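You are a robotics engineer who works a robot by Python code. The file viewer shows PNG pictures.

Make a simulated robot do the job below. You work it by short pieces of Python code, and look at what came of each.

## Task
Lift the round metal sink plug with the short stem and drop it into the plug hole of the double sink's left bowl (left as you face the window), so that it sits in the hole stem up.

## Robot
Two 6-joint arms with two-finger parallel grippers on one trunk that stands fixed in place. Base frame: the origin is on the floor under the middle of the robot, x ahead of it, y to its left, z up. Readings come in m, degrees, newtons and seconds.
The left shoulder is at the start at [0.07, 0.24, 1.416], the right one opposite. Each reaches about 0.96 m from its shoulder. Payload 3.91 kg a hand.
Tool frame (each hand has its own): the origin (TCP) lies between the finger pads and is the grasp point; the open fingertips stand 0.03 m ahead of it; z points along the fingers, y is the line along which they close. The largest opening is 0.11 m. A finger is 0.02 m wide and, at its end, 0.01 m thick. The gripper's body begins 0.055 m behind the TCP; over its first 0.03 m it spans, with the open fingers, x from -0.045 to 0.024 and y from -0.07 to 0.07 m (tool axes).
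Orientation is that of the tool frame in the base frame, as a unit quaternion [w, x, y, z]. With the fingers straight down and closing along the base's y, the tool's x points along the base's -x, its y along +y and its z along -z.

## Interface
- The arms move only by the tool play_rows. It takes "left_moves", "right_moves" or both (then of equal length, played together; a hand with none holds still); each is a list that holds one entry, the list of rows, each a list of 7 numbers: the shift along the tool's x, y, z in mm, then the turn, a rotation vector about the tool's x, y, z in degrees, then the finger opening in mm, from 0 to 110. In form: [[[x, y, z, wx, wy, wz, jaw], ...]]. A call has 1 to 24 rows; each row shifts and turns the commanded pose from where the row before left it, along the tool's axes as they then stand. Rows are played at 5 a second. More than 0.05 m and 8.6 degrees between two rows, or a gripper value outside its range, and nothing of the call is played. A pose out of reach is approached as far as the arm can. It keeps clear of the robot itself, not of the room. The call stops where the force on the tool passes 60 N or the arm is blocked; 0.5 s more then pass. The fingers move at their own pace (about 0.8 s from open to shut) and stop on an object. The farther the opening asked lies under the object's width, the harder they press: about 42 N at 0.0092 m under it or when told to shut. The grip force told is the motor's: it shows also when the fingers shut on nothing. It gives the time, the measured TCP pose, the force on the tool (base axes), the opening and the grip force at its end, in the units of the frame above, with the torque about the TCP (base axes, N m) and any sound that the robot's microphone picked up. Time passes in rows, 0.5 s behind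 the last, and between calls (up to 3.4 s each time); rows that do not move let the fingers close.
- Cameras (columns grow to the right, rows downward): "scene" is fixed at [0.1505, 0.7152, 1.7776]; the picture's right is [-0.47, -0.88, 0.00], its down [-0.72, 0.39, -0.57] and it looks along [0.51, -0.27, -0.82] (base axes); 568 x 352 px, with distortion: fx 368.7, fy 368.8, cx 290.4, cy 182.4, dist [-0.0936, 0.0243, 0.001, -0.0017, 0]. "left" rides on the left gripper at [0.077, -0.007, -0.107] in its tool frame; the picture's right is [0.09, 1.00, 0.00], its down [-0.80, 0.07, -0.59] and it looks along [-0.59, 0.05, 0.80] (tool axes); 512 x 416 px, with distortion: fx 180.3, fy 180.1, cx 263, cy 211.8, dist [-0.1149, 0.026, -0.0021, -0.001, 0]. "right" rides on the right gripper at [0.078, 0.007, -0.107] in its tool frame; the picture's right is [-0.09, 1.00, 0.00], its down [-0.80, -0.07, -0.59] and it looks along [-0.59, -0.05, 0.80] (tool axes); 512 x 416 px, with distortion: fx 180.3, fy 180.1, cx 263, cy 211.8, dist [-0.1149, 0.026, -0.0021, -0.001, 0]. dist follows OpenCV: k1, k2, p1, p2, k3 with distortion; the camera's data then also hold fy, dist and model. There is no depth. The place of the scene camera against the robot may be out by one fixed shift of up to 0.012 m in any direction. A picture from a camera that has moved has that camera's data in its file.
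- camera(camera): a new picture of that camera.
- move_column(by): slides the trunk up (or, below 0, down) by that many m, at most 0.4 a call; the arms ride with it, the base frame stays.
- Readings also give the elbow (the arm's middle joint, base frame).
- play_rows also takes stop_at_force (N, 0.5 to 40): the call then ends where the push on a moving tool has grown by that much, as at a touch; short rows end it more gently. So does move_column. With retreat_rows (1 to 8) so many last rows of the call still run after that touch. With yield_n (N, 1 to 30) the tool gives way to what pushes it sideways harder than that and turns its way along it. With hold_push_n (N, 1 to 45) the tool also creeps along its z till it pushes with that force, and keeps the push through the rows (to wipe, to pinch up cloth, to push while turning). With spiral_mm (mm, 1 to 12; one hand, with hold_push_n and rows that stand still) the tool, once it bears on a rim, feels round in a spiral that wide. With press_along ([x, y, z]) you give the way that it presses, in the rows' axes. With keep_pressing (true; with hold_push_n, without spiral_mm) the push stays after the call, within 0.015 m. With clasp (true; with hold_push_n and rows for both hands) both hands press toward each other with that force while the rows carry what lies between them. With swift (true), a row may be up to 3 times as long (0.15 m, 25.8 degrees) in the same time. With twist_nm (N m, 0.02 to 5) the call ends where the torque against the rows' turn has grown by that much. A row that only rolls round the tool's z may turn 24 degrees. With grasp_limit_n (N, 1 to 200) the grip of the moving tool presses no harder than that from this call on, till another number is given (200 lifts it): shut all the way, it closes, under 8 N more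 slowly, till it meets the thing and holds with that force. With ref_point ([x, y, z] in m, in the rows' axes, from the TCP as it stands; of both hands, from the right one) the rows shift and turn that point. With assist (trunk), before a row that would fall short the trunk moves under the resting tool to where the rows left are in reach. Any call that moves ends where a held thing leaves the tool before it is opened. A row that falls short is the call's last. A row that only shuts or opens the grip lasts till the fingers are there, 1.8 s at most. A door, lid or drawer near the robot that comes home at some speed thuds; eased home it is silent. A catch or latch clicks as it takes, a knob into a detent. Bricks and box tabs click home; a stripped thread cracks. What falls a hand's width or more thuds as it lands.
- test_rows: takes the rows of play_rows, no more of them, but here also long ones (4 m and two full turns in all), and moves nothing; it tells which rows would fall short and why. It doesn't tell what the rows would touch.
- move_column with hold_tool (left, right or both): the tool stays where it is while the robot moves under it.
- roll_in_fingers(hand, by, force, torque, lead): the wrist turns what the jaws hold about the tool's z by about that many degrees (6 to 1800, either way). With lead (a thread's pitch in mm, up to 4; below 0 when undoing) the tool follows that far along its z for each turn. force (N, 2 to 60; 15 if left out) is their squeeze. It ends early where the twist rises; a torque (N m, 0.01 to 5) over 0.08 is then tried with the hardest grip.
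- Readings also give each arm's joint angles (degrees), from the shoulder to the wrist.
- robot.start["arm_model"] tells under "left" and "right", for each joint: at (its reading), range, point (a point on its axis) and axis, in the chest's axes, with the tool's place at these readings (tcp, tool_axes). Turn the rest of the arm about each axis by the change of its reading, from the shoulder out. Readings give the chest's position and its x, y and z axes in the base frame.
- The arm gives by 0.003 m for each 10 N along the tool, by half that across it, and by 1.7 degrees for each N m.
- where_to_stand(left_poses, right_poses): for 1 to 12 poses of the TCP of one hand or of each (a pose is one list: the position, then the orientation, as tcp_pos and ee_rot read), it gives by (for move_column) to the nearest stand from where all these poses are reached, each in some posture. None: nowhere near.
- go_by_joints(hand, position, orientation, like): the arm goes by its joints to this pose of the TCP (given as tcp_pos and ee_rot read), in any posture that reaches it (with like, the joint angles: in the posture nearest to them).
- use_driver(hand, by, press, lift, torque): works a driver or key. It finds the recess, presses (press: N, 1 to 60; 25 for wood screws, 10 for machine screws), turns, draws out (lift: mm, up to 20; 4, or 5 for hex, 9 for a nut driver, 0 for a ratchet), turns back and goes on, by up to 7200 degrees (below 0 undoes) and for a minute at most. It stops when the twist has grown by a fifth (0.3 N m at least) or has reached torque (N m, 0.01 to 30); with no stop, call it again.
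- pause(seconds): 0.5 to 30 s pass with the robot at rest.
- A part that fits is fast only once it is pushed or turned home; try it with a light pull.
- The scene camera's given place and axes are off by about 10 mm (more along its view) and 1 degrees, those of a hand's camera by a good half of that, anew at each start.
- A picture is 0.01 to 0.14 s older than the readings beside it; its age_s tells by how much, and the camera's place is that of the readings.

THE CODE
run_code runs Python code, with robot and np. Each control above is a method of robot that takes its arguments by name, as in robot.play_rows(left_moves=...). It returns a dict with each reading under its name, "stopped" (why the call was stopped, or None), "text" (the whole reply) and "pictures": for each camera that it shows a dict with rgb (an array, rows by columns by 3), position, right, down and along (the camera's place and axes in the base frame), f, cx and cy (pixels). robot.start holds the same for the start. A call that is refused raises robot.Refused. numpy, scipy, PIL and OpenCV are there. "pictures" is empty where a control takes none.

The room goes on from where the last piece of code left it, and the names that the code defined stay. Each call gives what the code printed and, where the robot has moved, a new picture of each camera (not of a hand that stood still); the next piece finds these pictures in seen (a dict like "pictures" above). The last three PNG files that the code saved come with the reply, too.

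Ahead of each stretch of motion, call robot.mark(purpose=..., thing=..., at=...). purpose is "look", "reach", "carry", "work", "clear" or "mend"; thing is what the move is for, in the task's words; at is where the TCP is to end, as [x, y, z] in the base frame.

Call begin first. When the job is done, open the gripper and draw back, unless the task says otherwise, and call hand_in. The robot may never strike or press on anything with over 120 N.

Request:
begin()

```text
The code runs in /workdir/runs/start0.
t: 0.0
left_tcp_pos: [0.45, 0.5469, 1.1849]
left_ee_rot: [0.0, 0.0, 1.0, -0.001]
left_contact_force: [0.0, 0.0, 0.6]
left_ft_torque: [0.01, 0.0, 0.02]
left_width: 0.1103
left_grip_force: 0.0
left_joint angles: [7.3, 74.3, 0.0, 108.2, 77.3, -101.7, 17.9]
left_elbow: [0.1028, 0.6369, 1.3066]
right_tcp_pos: [0.7259, -0.2388, 1.1024]
right_ee_rot: [0.0, 0.0, 1.0, -0.001]
right_contact_force: [0.4, -0.2, 0.1]
right_ft_torque: [0.02, 0.02, -0.01]
right_width: 0.1101
right_grip_force: 0.0
right_joint angles: [48.0, 0.1, 0.0, 67.8, 0.1, -115.5, 0.0]
right_elbow: [0.3897, -0.2411, 1.1566]
trunk travel left (down, up): [-0.911, 0.029]
chest position: [0.0048, 0.0021, 1.4147]
chest axes: [[1.0, 0.0, -0.003], [0.0, 1.0, -0.0015], [0.003, 0.0015, 1.0]]
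at 0 s; pictures: scene, right, left
```

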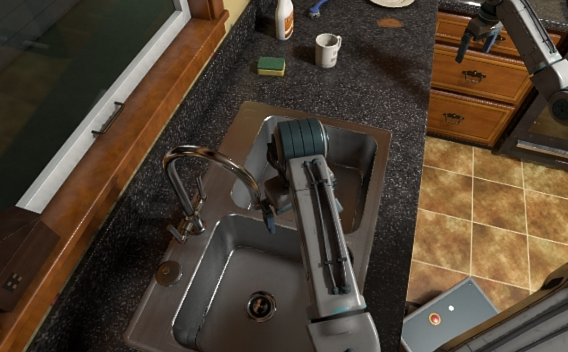

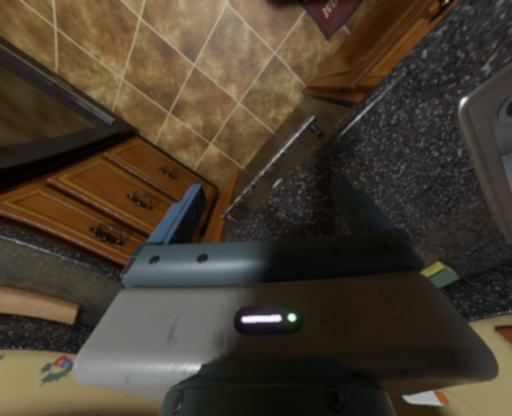

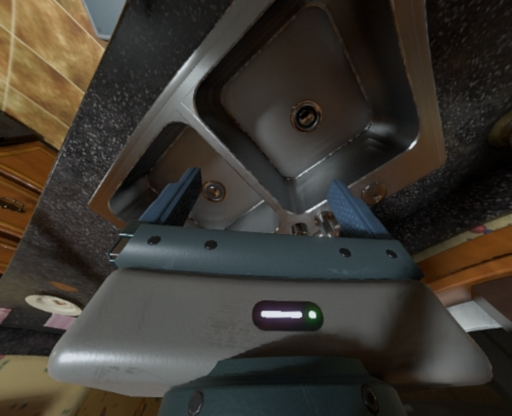

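```python
import cv2, pickle
from PIL import Image
S=robot.start
print(S.keys())
for k,p in S['pictures'].items():
    print(k,{a:(b if a!='rgb' else b.shape) for a,b in p.items()})
print(S['arm_model'])
def up(p,box,s,name):
    im=Image.fromarray(p['rgb']).crop(box); im=im.resize((im.width*s,im.height*s),Image.BICUBIC); im.save(name)
up(S['pictures']['scene'],(0,0,568,352),3,'a.png')
up(S['pictures']['left'],(150,0,512,270),4,'b.png')
up(S['pictures']['scene'],(130,200,300,340),8,'c.png')
```

```text
dict_keys(['stopped', 'text', 't', 'left_tcp_pos', 'left_ee_rot', 'left_contact_force', 'left_ft_torque', 'left_width', 'left_grip_force', 'left_joint angles', 'left_elbow', 'right_tcp_pos', 'right_ee_rot', 'right_contact_force', 'right_ft_torque', 'right_width', 'right_grip_force', 'right_joint angles', 'right_elbow', 'trunk travel left (down, up)', 'chest position', 'chest axes', 'pictures', 'arm_model'])
scene {'position': array([0.1505, 0.7152, 1.7776]), 'right': array([-0.4747, -0.8802,  0.    ]), 'down': array([-0.7203,  0.3885, -0.5747]), 'along': array([ 0.5059, -0.2728, -0.8183]), 'f': 368.7, 'cx': 290.4, 'cy': 182.4, 'fy': 368.8, 'dist': array([-0.0936,  0.0243,  0.001 , -0.0017,  0.    ]), 'model': 'radial', 'age_s': 0.076, 'rgb': (352, 568, 3)}
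right {'position': array([ 0.6475, -0.2333,  1.209 ]), 'right': array([ 0.0895,  0.996 , -0.0016]), 'down': array([ 0.8003, -0.071 ,  0.5954]), 'along': array([ 0.5929, -0.0546, -0.8035]), 'f': 180.3, 'cx': 263.0, 'cy': 211.8, 'fy': 180.1, 'dist': array([-0.1149,  0.026 , -0.0021, -0.001 ,  0.    ]), 'model': 'radial', 'age_s': 0.07, 'rgb': (416, 512, 3)}
left {'position': array([0.3729, 0.5404, 1.2913]), 'right': array([-8.790e-02,  9.961e-01, -4.000e-04]), 'down': array([0.802 , 0.0709, 0.5931]), 'along': array([ 0.5908,  0.0519, -0.8052]), 'f': 180.3, 'cx': 263.0, 'cy': 211.8, 'fy': 180.1, 'dist': array([-0.1149,  0.026 , -0.0021, -0.001 ,  0.    ]), 'model': 'radial', 'age_s': 0.085, 'rgb': (416, 512, 3)}
{'left': {'at': [7.3, 74.35, 0.0, 108.18, 77.3, -101.7, 17.85], 'range': [[-66.0, 170.0], [-23.0, 147.0], [0.0, 0.0], [2.0, 144.0], [-164.0, 164.0], [-115.0, 115.0], [-172.0, 172.0]], 'point': [[0.0657, 0.1637, 0.0011], [0.0657, 0.2379, 0.0013], [0.07, 0.3563, -0.0315], [0.0999, 0.6328, -0.1052], [0.214, 0.6165, -0.0857], [0.442, 0.5428, -0.0351], [0.4422, 0.5429, -0.0901]], 'axis': [[0.0, -1.0, -0.0015], [0.9915, -0.0002, 0.13], [0.0, 0.0, 0.0], [0.1252, -0.2684, -0.9551], [-0.9311, 0.3007, -0.2066], [-0.3068, -0.9518, -0.003], [-0.0047, -0.0016, 1.0]], 'slides': [False, False, False, False, False, False, False], 'tcp': [0.4428, 0.5432, -0.2251], 'tool_axes': [[-1.0, 0.0002, -0.0047], [0.0002, 1.0, 0.0016], [0.0047, 0.0016, -1.0]]}, 'right': {'at': [47.99, 0.07, 0.0, 67.77, 0.08, -115.55, 0.02], 'range': [[-66.0, 170.0], [-23.0, 147.0], [0.0, 0.0], [2.0, 144.0], [-164.0, 164.0], [-115.0, 115.0], [-172.0, 172.0]], 'point': [[0.0657, -0.1679, 0.0006], [0.0657, -0.2421, 0.0005], [0.1573, -0.2422, -0.0815], [0.3845, -0.2422, -0.2581], [0.4969, -0.2423, -0.2257], [0.717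, -0.2426, -0.1186], [0.7174, -0.2425, -0.1736]], 'axis': [[0.0, -1.0, -0.0015], [-0.6671, 0.0011, -0.745], [0.0, 0.0, 0.0], [-0.0008, -1.0, -0.0008], [0.8993, -0.0011, 0.4373], [-0.0002, -1.0, -0.0021], [0.0067, 0.0021, -1.0]], 'slides': [False, False, False, False, False, False, False], 'tcp': [0.7183, -0.2422, -0.3086], 'tool_axes': [[-1.0, 0.0005, -0.0067], [0.0005, 1.0, 0.0021], [0.0067, 0.0021, -1.0]]}}
at 0 s; pictures: a.png, b.png, c.png
```

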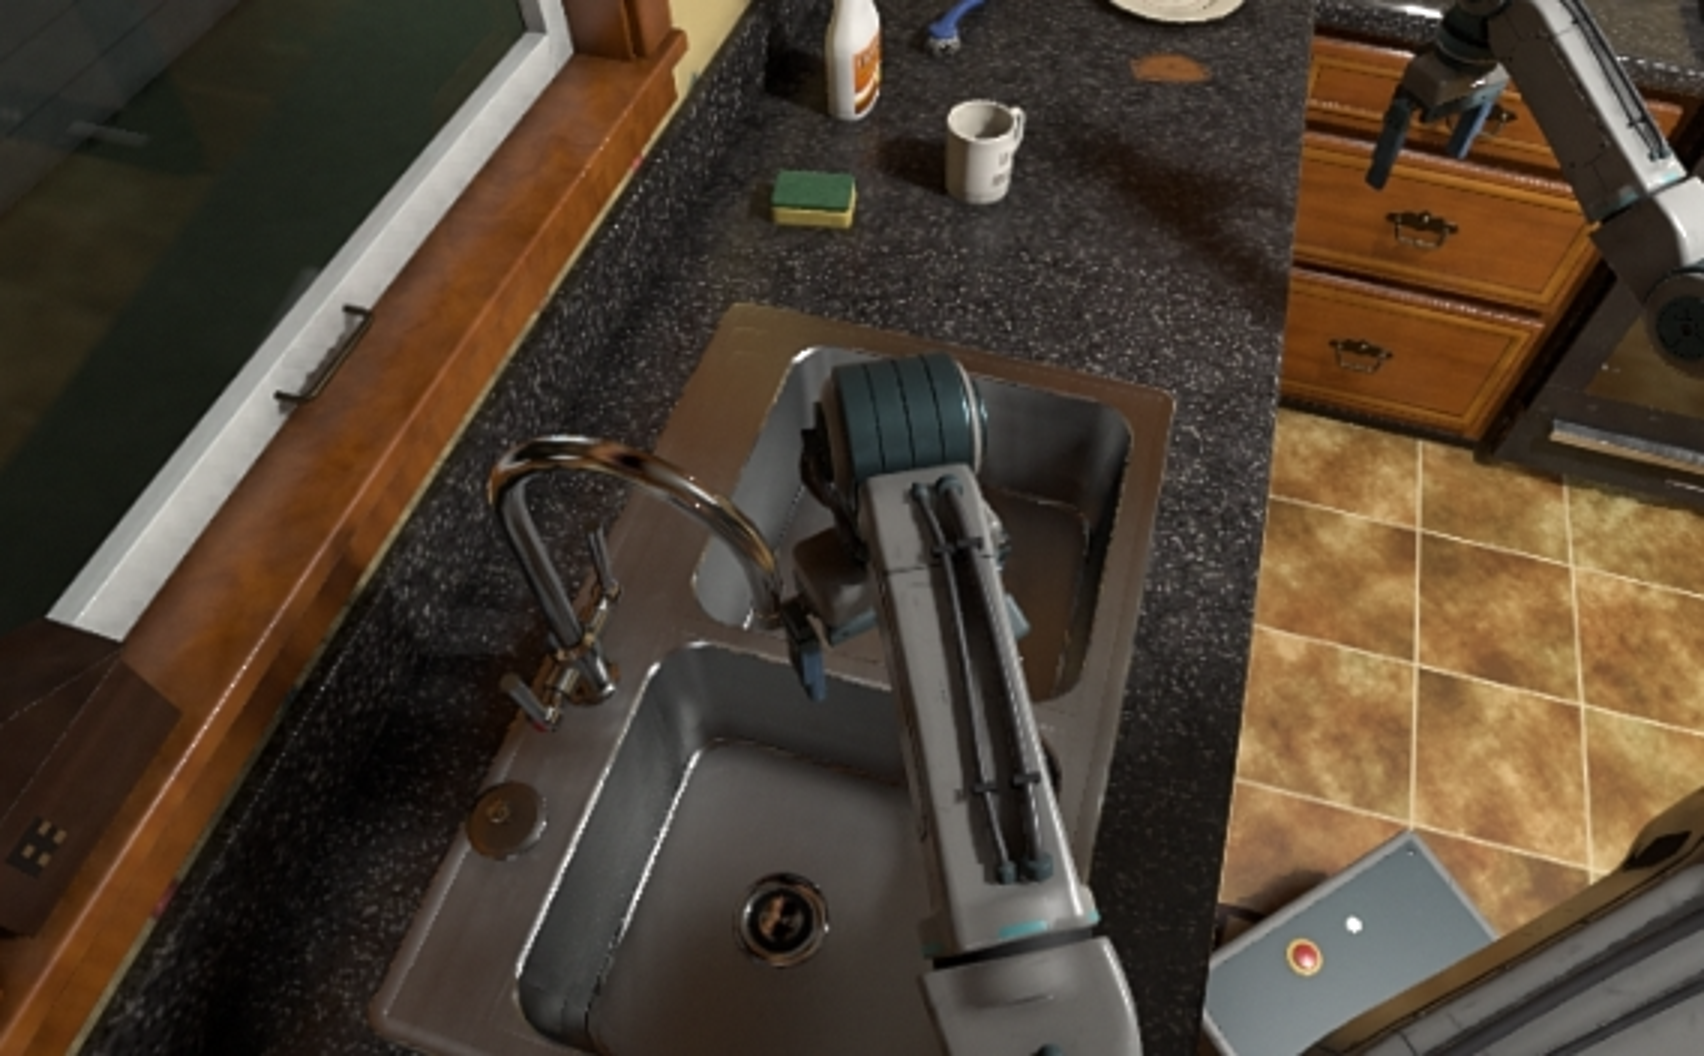

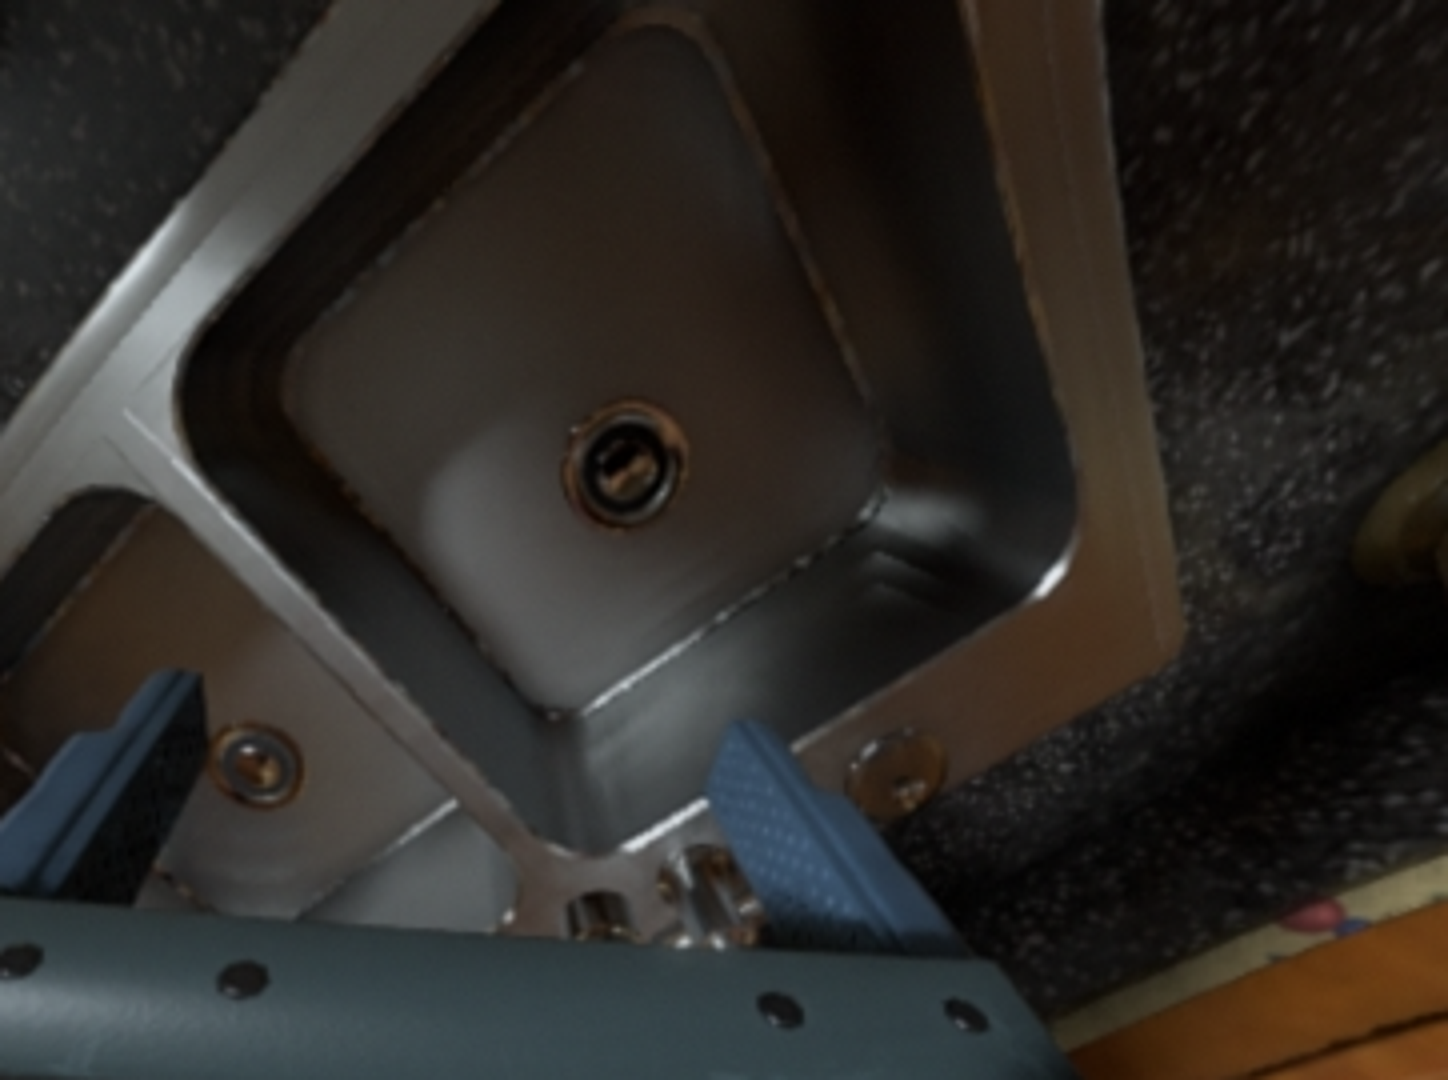

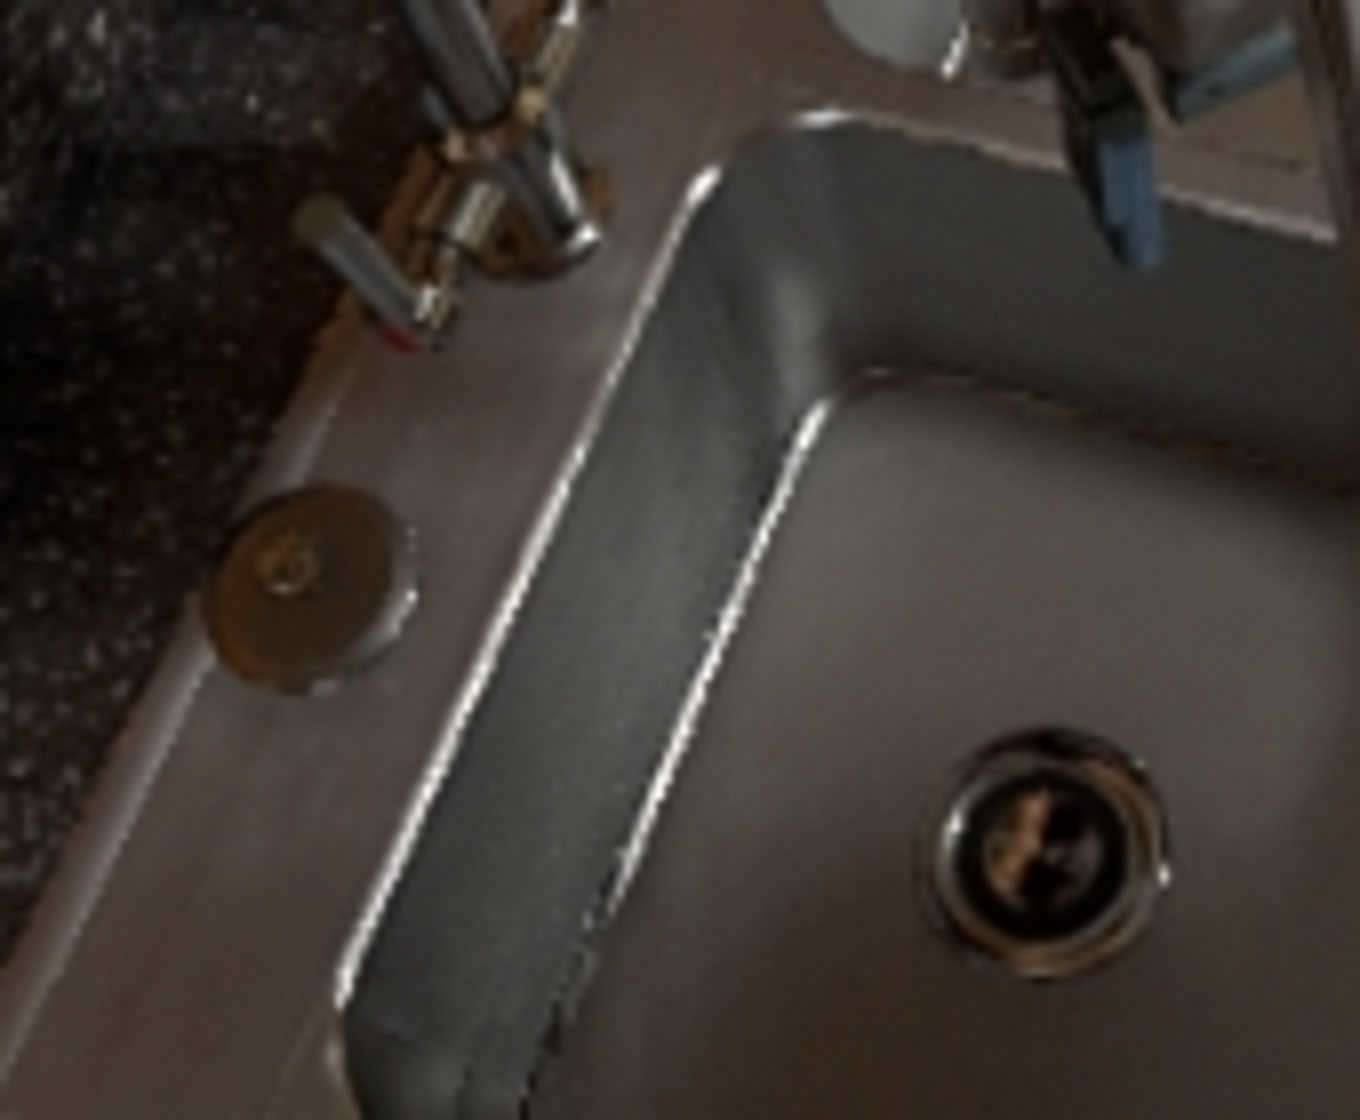

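```python
from scipy.spatial.transform import Rotation as Ro
def Kof(p): return np.array([[p['f'],0,p['cx']],[0,p['fy'],p['cy']],[0,0,1.]])
def Rof(p): return np.stack([p['right'],p['down'],p['along']],1)
def ray(p,uv):
    n=cv2.undistortPointsIter(np.array([[uv]],float),Kof(p),np.array(p['dist']),None,None,(3,100,1e-9))[0,0]
    d=Rof(p)@np.array([n[0],n[1],1]); return np.array(p['position']),d/np.linalg.norm(d)
def proj(p,X):
    X=np.atleast_2d(X); c=(X-p['position'])@Rof(p)
    return cv2.projectPoints(c,np.zeros(3),np.zeros(3),Kof(p),np.array(p['dist']))[0][:,0]
def tri(*obs):
    A=np.zeros((3,3));b=np.zeros(3);rs=[]
    for p,uv in obs:
        o,d=ray(p,uv);M=np.eye(3)-np.outer(d,d);A+=M;b+=M@o;rs.append((o,M))
    X=np.linalg.solve(A,b);return X.round(4),[round(float(np.linalg.norm(M@(X-o))),4) for o,M in rs]
def onz(p,uv,z):
    o,d=ray(p,uv);return (o+d*(z-o[2])/d[2]).round(4)
sc=S['pictures']['scene'];l0=S['pictures']['left']
A=lambda x,y:((x+.5)/3-.5,(y+.5)/3-.5)
B=lambda x,y:(150+(x+.5)/4-.5,(y+.5)/4-.5)
C=lambda x,y:(130+(x+.5)/8-.5,200+(y+.5)/8-.5)
print('drain',tri((sc,C(1043,853)),(l0,B(625,465))))
print('plug disc',tri((sc,C(305,585)),(l0,B(897,778))))
print('plug knob',tri((sc,C(288,560)),(l0,B(907,795))))
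print('sink corner',tri((sc,A(372,1020)),(l0,B(1180,655))))
print('bowl corner',tri((sc,C(760,130)),(l0,B(585,858))))
print('bowl floor corner',tri((sc,C(850,380)),(l0,B(560,718))))
print('bowl corner2',tri((sc,A(525,1010)),(l0,B(1075,545))))
print('spout',tri((sc,A(775,615)),(l0,B(600,905))))
up(l0,(345,165,405,220),16,'a.png')
up(sc,(145,250,195,295),20,'b.png')
up(l0,(275,85,340,145),16,'c.png')
```

```text
drain (array([0.4287, 0.6491, 0.8277]), [0.0048, 0.0048])
plug disc (array([0.5644, 0.8195, 0.9428]), [0.0084, 0.0084])
plug knob (array([0.5675, 0.8201, 0.9564]), [0.0082, 0.0082])
sink corner (array([0.4664, 0.9551, 0.9417]), [0.004, 0.004])
bowl corner (array([0.6423, 0.642 , 0.9422]), [0.0111, 0.0111])
bowl floor corner (array([0.607 , 0.6383, 0.8202]), [0.0105, 0.0105])
bowl corner2 (array([0.4196, 0.8506, 0.9484]), [0.0042, 0.0042])
spout (array([0.5163, 0.5915, 1.1373]), [0.0117, 0.0117])
at 0 s; pictures: a.png, b.png, c.png
```

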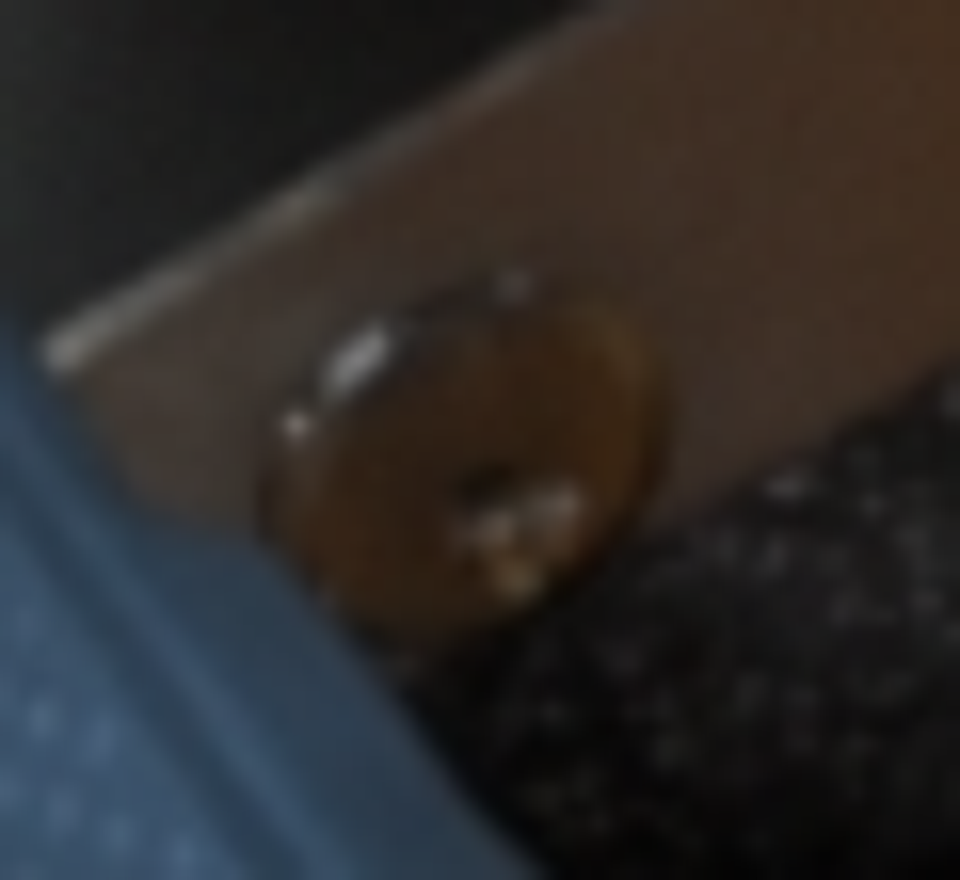

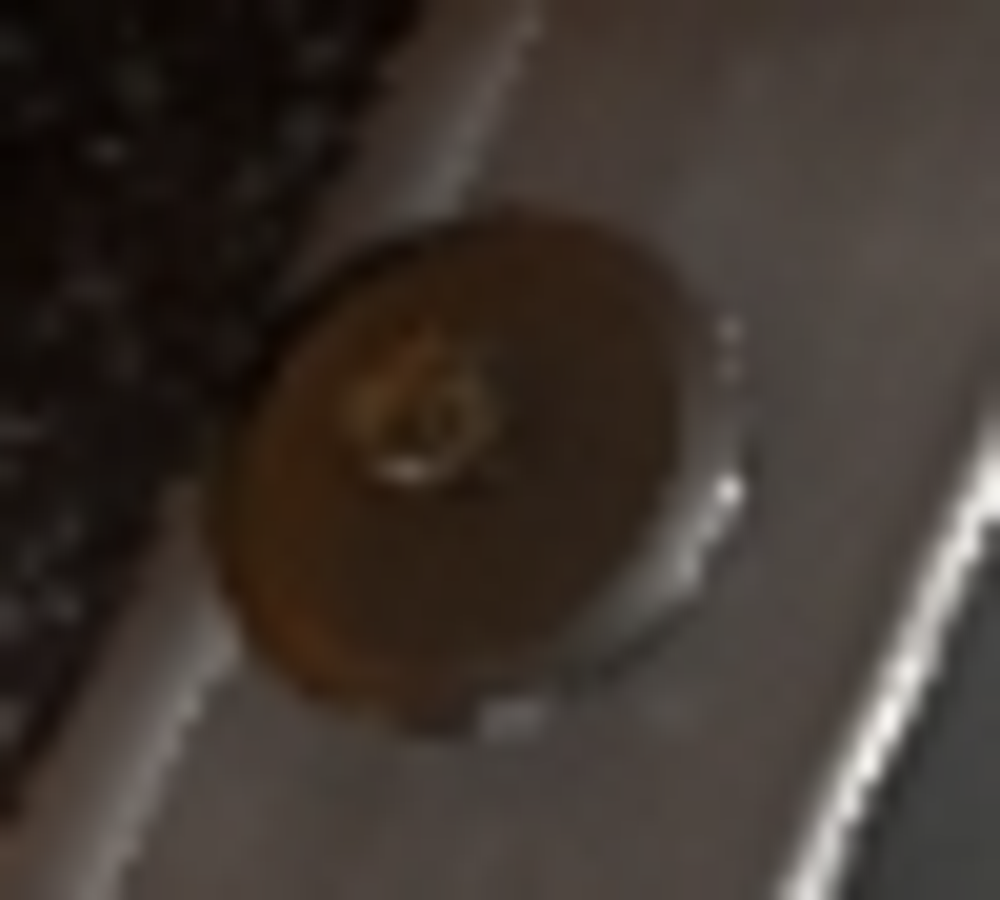

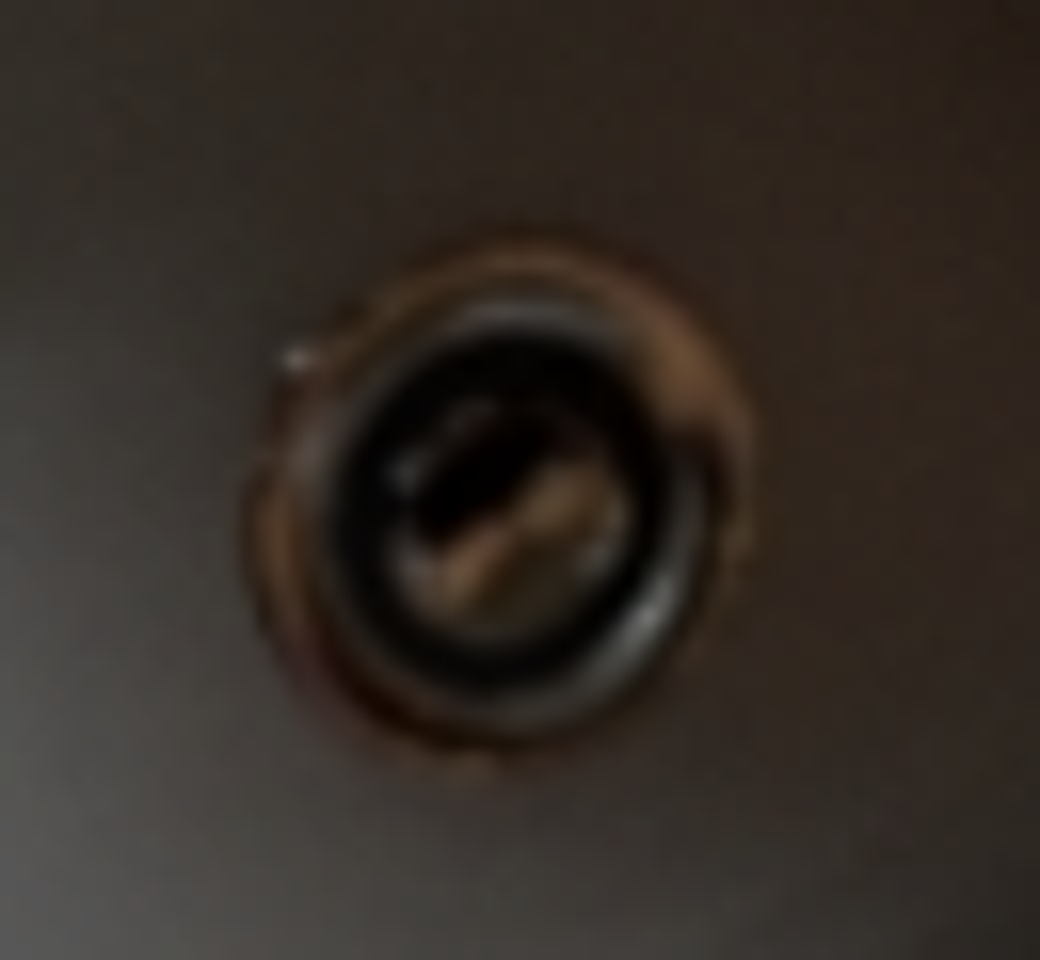

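```python
def avg(cam,n=6):
    ps=[robot.camera(camera=cam)['pictures'][cam] for _ in range(n)]
    p=dict(ps[-1]);p['rgbf']=np.mean([q['rgb'].astype(float) for q in ps],0);p['rgb']=p['rgbf'].round().astype(np.uint8);return p
def upg(p,box,s,name,g=0.6,pts=None):
    a=p.get('rgbf',p['rgb'].astype(float))[box[1]:box[3],box[0]:box[2]]
    a=cv2.resize(a,None,fx=s,fy=s,interpolation=cv2.INTER_CUBIC)
    a=(255*np.clip(a/255,0,1)**g).astype(np.uint8).copy()
    if pts is not None:
        for u,v in pts: cv2.circle(a,(int(round((u-box[0]+.5)*s-.5)),int(round((v-box[1]+.5)*s-.5))),2,(0,255,0),-1)
    Image.fromarray(a).save(name)
sc=avg('scene');l0=avg('left')
upg(sc,(0,0,568,352),3,'a.png');upg(l0,(0,0,512,416),3,'b.png')
for n,uv in dict(c1=(372,1020),c2=(735,303),c3=(1175,392),edge1=(1310,30),edge2=(1205,1000),tapbase=(585,675),b1=(525,1010),b2=(680,645),b3=(890,685)).items():
    print(n,onz(sc,A(*uv),0.94))
def quat(R): q=Ro.from_matrix(R).as_quat();return [q[3],q[0],q[1],q[2]]
def Rq(q): return Ro.from_quat([q[1],q[2],q[3],q[0]]).as_matrix()
R0=np.diag([-1.,1,-1])
def Rt(yaw,tilt=0): # tilt>0: fingers point outward (away from the camera side)
    return Ro.from_euler('z',yaw,degrees=True).as_matrix()@Ro.from_euler('y',-tilt,degrees=True).as_matrix()@R0
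for yaw in (0,25,50):
  for tilt in (0,10,20,30):
    q=quat(Rt(yaw,tilt))
    r=robot.where_to_stand(left_poses=[[0.566,0.82,0.98]+q,[0.43,0.65,0.86]+q,[0.566,0.82,1.03]+q])
    print(yaw,tilt,r['text'])
```

```text
c1 [0.4713 0.9566 0.94  ]
c2 [1.0313 0.4121 0.94  ]
c3 [0.6935 0.0647 0.94  ]
edge1 [ 1.1782 -0.5659  0.94  ]
edge2 [0.1966 0.4129 0.94  ]
tapbase [0.6683 0.717  0.94  ]
b1 [0.4267 0.8533 0.94  ]
b2 [0.6571 0.6328 0.94  ]
b3 [0.5357 0.4902 0.94  ]
0 0 by: None
0 10 by: None
0 20 by: None
0 30 by: -0.1
25 0 by: None
25 10 by: None
25 20 by: -0.1
25 30 by: -0.1
50 0 by: None
50 10 by: -0.2
50 20 by: -0.1
50 30 by: -0.1
at 0 s; pictures: scene, a.png, b.png
```

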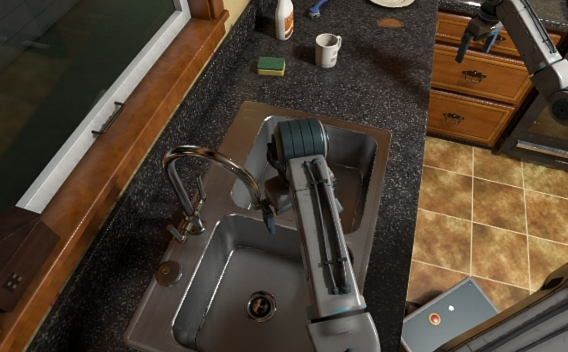

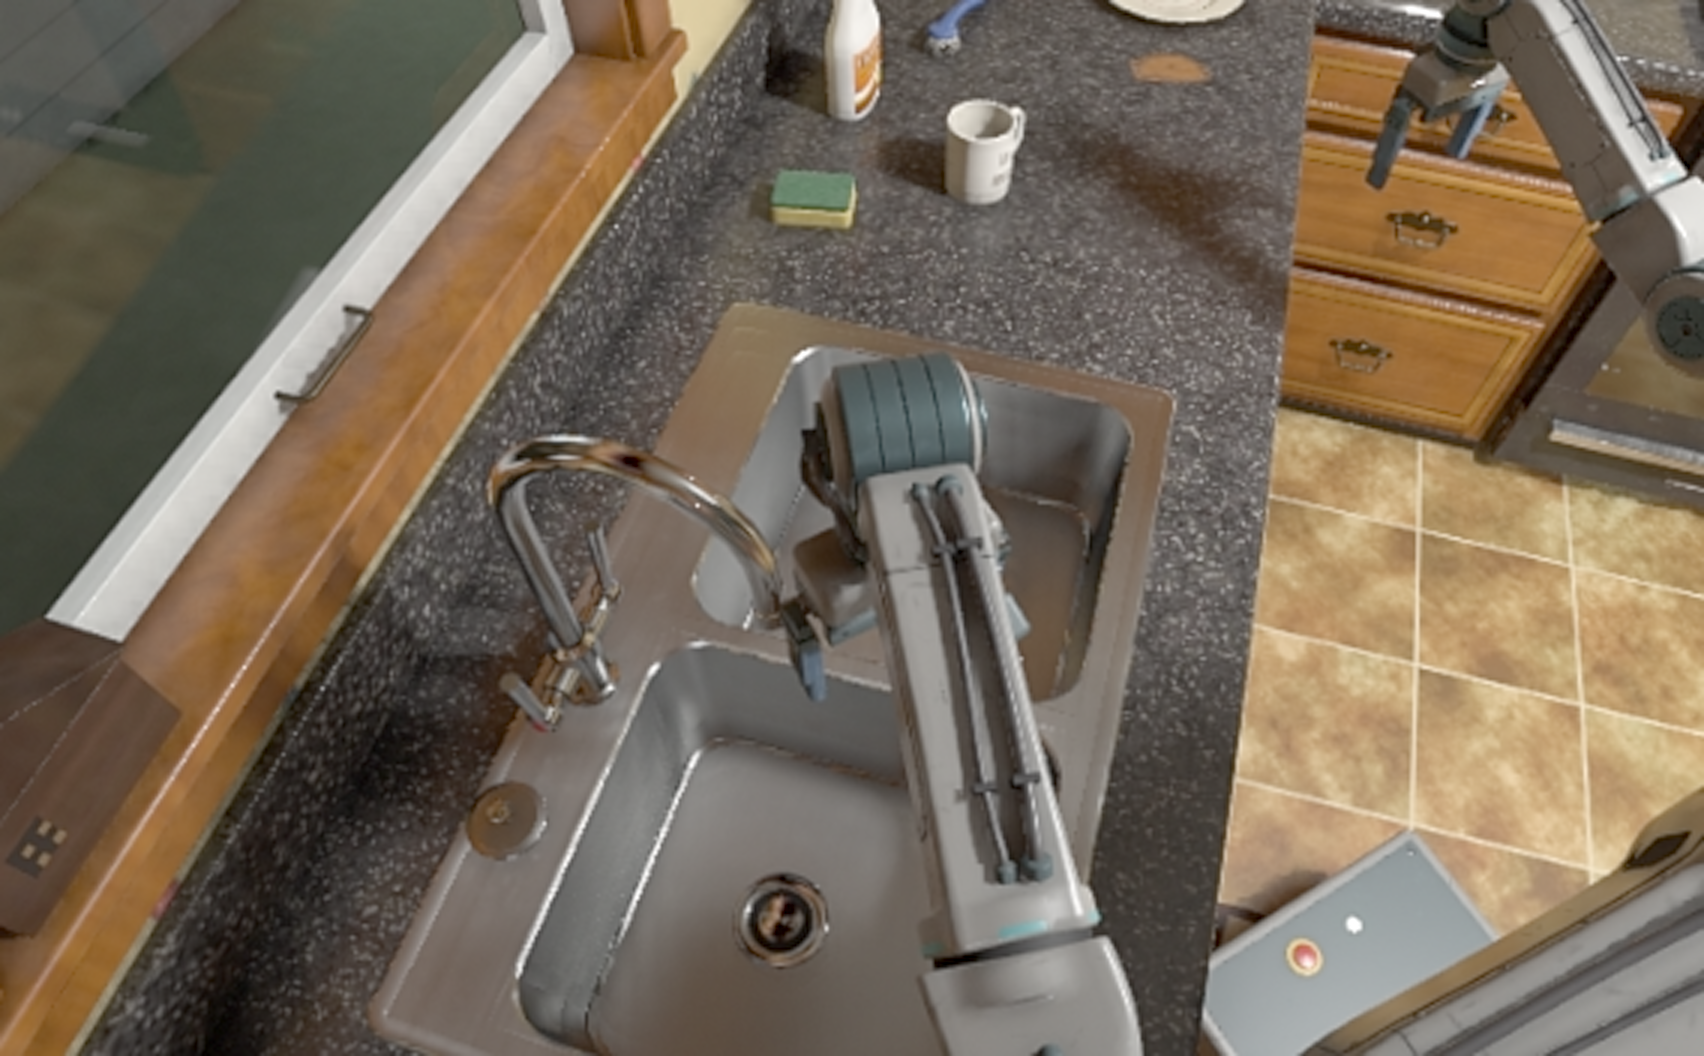

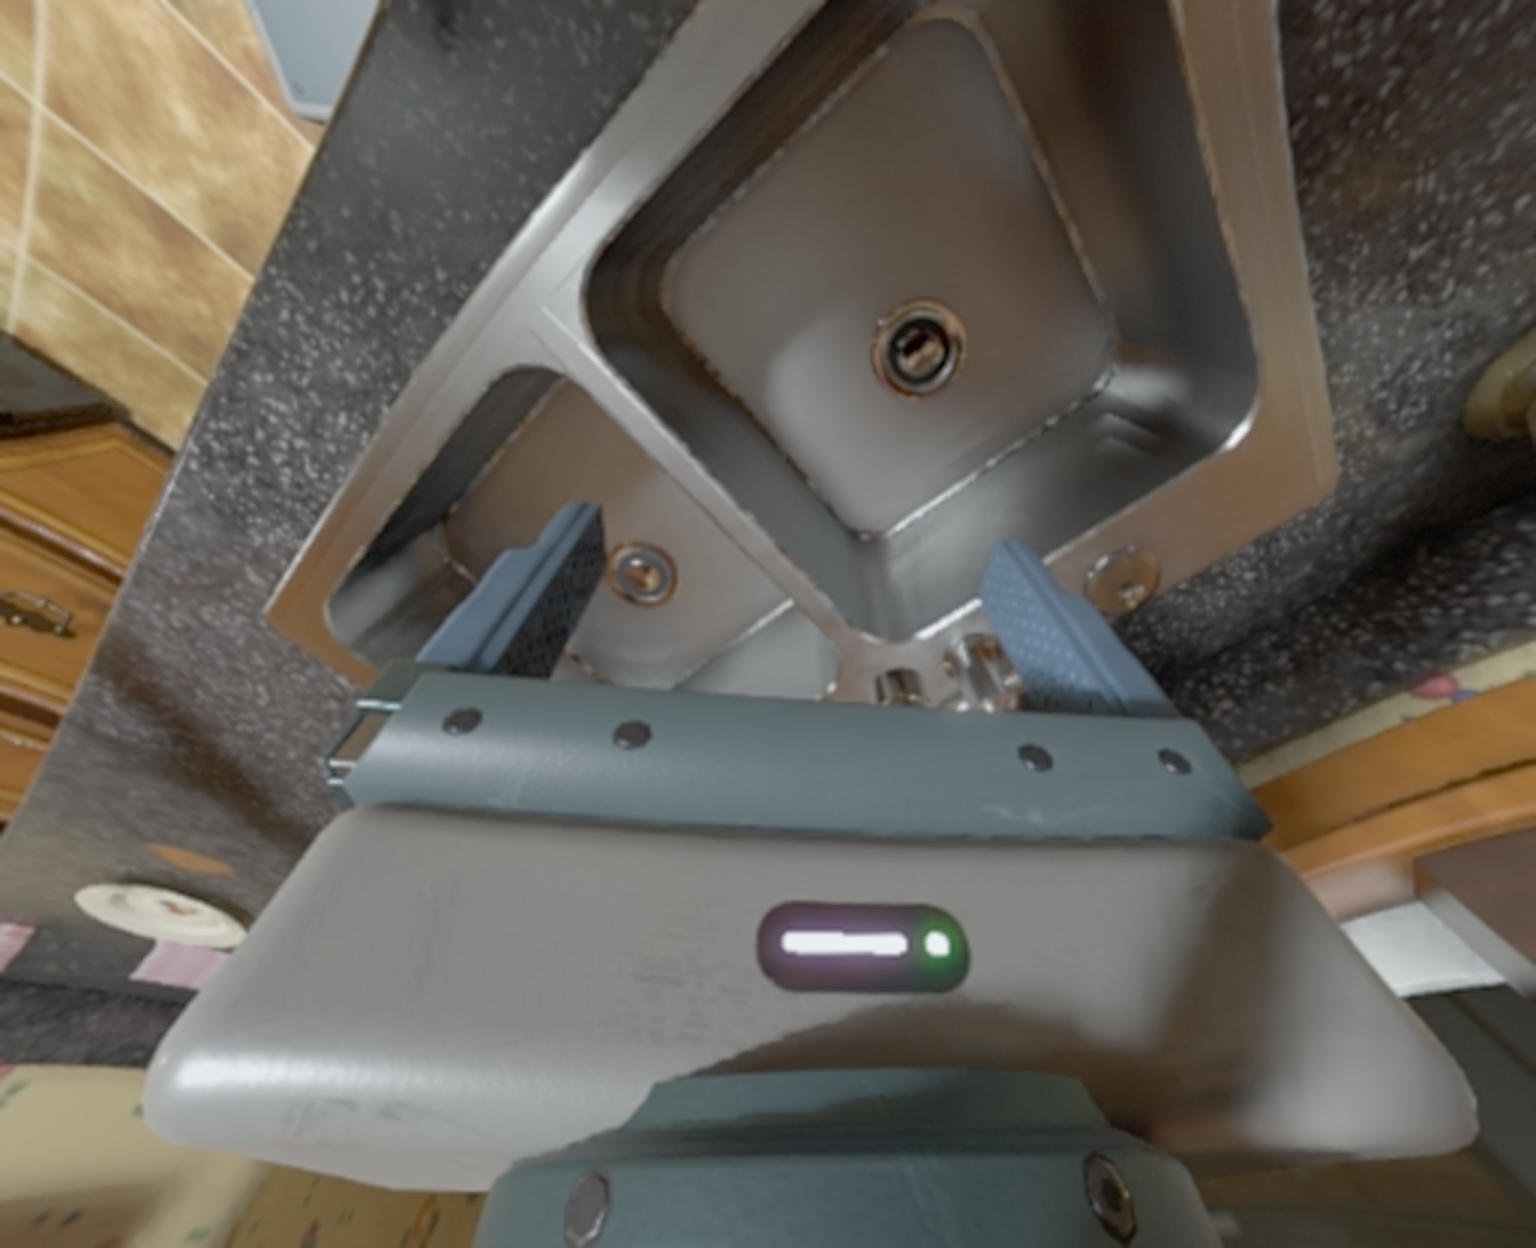

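```python
from scipy.optimize import least_squares
M=S['arm_model']['left']
ch0=np.array(S['chest position']);CA=np.array(S['chest axes']).T
def fk(q,dz=0):
    R=np.eye(3);t=np.zeros(3);pts=[]
    for i in range(7):
        p=np.array(M['point'][i]);a=np.array(M['axis'][i]);pts.append(R@p+t)
        if np.linalg.norm(a)<.5: continue
        r=Ro.from_rotvec(a/np.linalg.norm(a)*np.radians(q[i]-M['at'][i])).as_matrix()
        t=t+R@(p-r@p);R=R@r
    w=lambda x:CA@x+ch0+[0,0,dz]
    return w(R@np.array(M['tcp'])+t),CA@R@np.array(M['tool_axes']).T,[w(x) for x in pts]
idx=[0,1,3,4,5,6]
def ik(P,R,dz,q0):
    def full(x): q=np.zeros(7);q[idx]=x;return q
    def f(x):
        p,r,_=fk(full(x),dz);return np.r_[(p-P)*1000,Ro.from_matrix(r@R.T).as_rotvec()*200]
    rg=np.array(M['range'])[idx]
    s=least_squares(f,np.clip(np.array(q0)[idx],rg[:,0]+.1,rg[:,1]-.1),bounds=(rg[:,0],rg[:,1]))
    return full(s.x),np.linalg.norm(s.fun)
np.set_printoptions(precision=3,suppress=True,linewidth=160)
print(fk(M['at'])[0])
for dz in (-0.05,-0.1,-0.13,-0.2):
  for tilt in (10,15,20,25):
    for nm,P in (('plug',[0.562,0.816,0.98]),('hole',[0.426,0.645,0.855])):
        q,e=ik(np.array(P),Rt(45,tilt),dz,M['at']);pts=fk(q,dz)[2]
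        print(dz,tilt,nm,q.round(0),round(e,1),'elbow',pts[3],'wrist',pts[5])
```

```text
[0.447 0.545 1.187]
-0.05 10 plug [ 45.  50.   0.  32.  32. -79.   5.] 0.0 elbow [0.271 0.552 1.19 ] wrist [0.539 0.793 1.167]
-0.05 10 hole [ -8.  55.   0.  84.  49. -71.  42.] 0.0 elbow [0.056 0.574 1.128] wrist [0.403 0.622 1.042]
-0.05 15 plug [ 38.  51.   0.  40.  36. -76.   9.] 0.0 elbow [0.244 0.558 1.173] wrist [0.527 0.781 1.164]
-0.05 15 hole [-11.  55.   0.  87.  45. -66.  46.] 0.0 elbow [0.045 0.576 1.131] wrist [0.391 0.61  1.039]
-0.05 20 plug [ 32.  52.   0.  47.  38. -72.  13.] 0.0 elbow [0.22  0.564 1.163] wrist [0.516 0.77  1.159]
-0.05 20 hole [-14.  55.   0.  89.  40. -62.  50.] 0.0 elbow [0.035 0.577 1.134] wrist [0.38  0.599 1.034]
-0.05 25 plug [ 27.  53.   0.  52.  39. -68.  17.] 0.0 elbow [0.199 0.569 1.156] wrist [0.505 0.759 1.152]
-0.05 25 hole [-16.  55.   0.  91.  34. -58.  54.] 0.0 elbow [0.025 0.576 1.134] wrist [0.369 0.588 1.027]
-0.1 10 plug [ 44.  52.   0.  39.  33. -86.   7.] 0.0 elbow [0.262 0.563 1.149] wrist [0.539 0.793 1.167]
-0.1 10 hole [-11.  62.   0.  90.  55. -71.  47.] 0.0 elbow [0.052 0.602 1.124] wrist [0.403 0.622 1.042]
-0.1 15 plug [ 38.  53.   0.  46.  37. -82.  11.] 0.0 elbow [0.237 0.569 1.136] wrist [0.527 0.781 1.164]
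-0.1 15 hole [-15.  63.   0.  92.  51. -67.  51.] 0.0 elbow [0.043 0.606 1.132] wrist [0.391 0.61  1.039]
-0.1 20 plug [ 33.  55.   0.  52.  39. -78.  15.] 0.0 elbow [0.214 0.576 1.128] wrist [0.516 0.77  1.159]
-0.1 20 hole [-18.  64.   0.  95.  46. -62.  56.] 0.0 elbow [0.035 0.609 1.138] wrist [0.38  0.599 1.034]
-0.1 25 plug [ 27.  56.   0.  57.  40. -73.  18.] 0.0 elbow [0.193 0.581 1.123] wrist [0.505 0.759 1.152]
-0.1 25 hole [-20.  64.   0.  97.  39. -59.  61.] 0.0 elbow [0.028 0.609 1.142] wrist [0.369 0.588 1.027]
-0.13 10 plug [ 45.  53.   0.  42.  33. -89.   8.] 0.0 elbow [0.26  0.567 1.126] wrist [0.539 0.793 1.167]
-0.13 10 hole [-14.  68.   0.  93.  59. -71.  50.] 0.0 elbow [0.053 0.619 1.129] wrist [0.403 0.622 1.042]
-0.13 15 plug [ 39.  55.   0.  49.  37. -86.  12.] 0.0 elbow [0.236 0.574 1.115] wrist [0.527 0.781 1.164]
-0.13 15 hole [-18.  69.   0.  96.  55. -65.  55.] 0.0 elbow [0.046 0.624 1.142] wrist [0.391 0.61  1.039]
-0.13 20 plug [ 34.  56.   0.  54.  40. -81.  15.] 0.0 elbow [0.213 0.581 1.108] wrist [0.516 0.77  1.159]
-0.13 20 hole [-21.  71.   0.  98.  50. -61.  60.] 0.0 elbow [0.041 0.627 1.153] wrist [0.38  0.599 1.034]
-0.13 25 plug [ 29.  58.   0.  59.  41. -76.  19.] 0.0 elbow [0.192 0.588 1.104] wrist [0.505 0.759 1.152]
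-0.13 25 hole [-24.  72.   0. 100.  44. -57.  66.] 0.0 elbow [0.037 0.629 1.16 ] wrist [0.369 0.588 1.027]
-0.2 10 plug [ 50.  55.   0.  45.  32. -97.   8.] 0.0 elbow [0.265 0.575 1.079] wrist [0.539 0.793 1.167]
-0.2 10 hole [-27.  90.   0.  98.  76. -58.  59.] 3.7 elbow [0.088 0.65  1.206] wrist [0.408 0.621 1.041]
-0.2 15 plug [ 44.  57.   0.  52.  36. -93.  12.] 0.0 elbow [0.242 0.583 1.068] wrist [0.527 0.781 1.164]
-0.2 15 hole [-28.  90.   0. 100.  70. -56.  64.] 9.5 elbow [0.088 0.65  1.206] wrist [0.403 0.608 1.036]
-0.2 20 plug [ 39.  59.   0.  57.  39. -89.  15.] 0.0 elbow [0.219 0.59  1.061] wrist [0.516 0.77  1.159]
-0.2 20 hole [-30.  90.   0. 102.  62. -55.  71.] 14.2 elbow [0.088 0.65  1.205] wrist [0.397 0.594 1.029]
-0.2 25 plug [ 33.  61.   0.  62.  42. -84.  19.] 0.0 elbow [0.197 0.598 1.059] wrist [0.505 0.759 1.152]
-0.2 25 hole [-31.  90.   0. 104.  53. -54.  78.] 17.6 elbow [0.088 0.65  1.205] wrist [0.39  0.58  1.021]
at 0 s; pictures: none, as the robot has not moved
```

```python
N=np.array([1,1,0])/2**.5;L=np.array([-1,1,0])/2**.5
def NL(X): return np.array([X@N,X@L,X[2]])
def onpl(p,uv,n,c):
    o,d=ray(p,uv);return o+d*(c-o@n)/(d@n)
tb=onz(sc,C(540,205),0.94);print('tapbase',NL(tb))
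print('plug',NL(onz(sc,C(305,585),0.948)),'drain',NL(onz(sc,C(1043,853),0.825)))
for n,uv in dict(levbase=C(425,320),levtip=C(318,215),red=C(400,345),body=C(490,130),neck=A(505,490)).items():
    print(n,NL(onpl(sc,uv,N,tb@N)))
for n,uv in dict(top=A(580,450),sp=A(700,500),spout=A(775,615)).items():
    print(n,NL(onpl(sc,uv,L,tb@L)))
print('tcp',NL(np.array(S['left_tcp_pos'])))
for z in (1.0,1.05,1.1,1.15): print('sill edge',NL(onz(sc,A(250,700),z)),NL(onz(sc,A(180,712),z+.1)))
print('backsplash foot',NL(onz(sc,A(380,700),.94)))
def rows_to(P0,Ra,way,jaw=None):
    # way: list of (P,R,jaw) commanded poses -> rows
    rows=[];p=np.array(P0,float);R=Ra
    for P,Rn,j in way:
        rows.append(list(R.T@(np.array(P)-p)*1000)+list(Ro.from_matrix(R.T@Rn).as_rotvec(degrees=True))+[float(j)]);p=np.array(P,float);R=Rn
    return [[float(x) for x in r] for r in rows]
P0=np.array(S['left_tcp_pos']);Ra=Rq(S['left_ee_rot'])
for tilt in (10,15,20):
    R=Rt(45,tilt)
    print(tilt,robot.test_rows(left_moves=[rows_to(P0,Ra,[([0.44,0.70,1.14],Rt(25,8),60),([0.54,0.795,1.06],R,40),([0.558,0.812,0.98],R,40),([0.558,0.812,1.02],R,40),([0.425,0.645,0.98],R,40),([0.425,0.645,0.85],R,40)])])['text'])
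upg(sc,(150,135,290,295),7,'a.png')
```

```text
tapbase [0.973 0.034 0.94 ]
plug [0.983 0.175 0.948] drain [0.767 0.154 0.825]
levbase [0.973 0.097 0.979]
levtip [0.973 0.112 1.072]
red [0.973 0.11  0.987]
body [0.973 0.041 1.   ]
neck [0.973 0.04  1.207]
top [0.908 0.034 1.263]
sp [0.832 0.034 1.241]
spout [0.792 0.034 1.126]
tcp [0.705 0.069 1.185]
sill edge [1.205 0.162 1.   ] [1.172 0.216 1.1  ]
sill edge [1.167 0.177 1.05 ] [1.131 0.229 1.15 ]
sill edge [1.129 0.192 1.1  ] [1.09  0.243 1.2  ]
sill edge [1.091 0.208 1.15 ] [1.048 0.257 1.25 ]
backsplash foot [1.14  0.109 0.94 ]
10 left hand would fall short: row 1, 2 (row 1: the arm can't take that pose from this posture; short by 0.121 m and 20.0 degrees; another posture of the arm reaches the last pose; with assist the robot looks for a place from which the rows are in reach)
15 left hand would fall short: row 1, 2 (row 1: the arm can't take that pose from this posture; short by 0.121 m and 20.0 degrees; another posture of the arm reaches the last pose; with assist the robot looks for a place from which the rows are in reach)
20 left hand would fall short: row 1, 2 (row 1: the arm can't take that pose from this posture; short by 0.121 m and 20.0 degrees; another posture of the arm reaches the last pose; with assist the robot looks for a place from which the rows are in reach)
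at 0 s; pictures: scene, a.png
```

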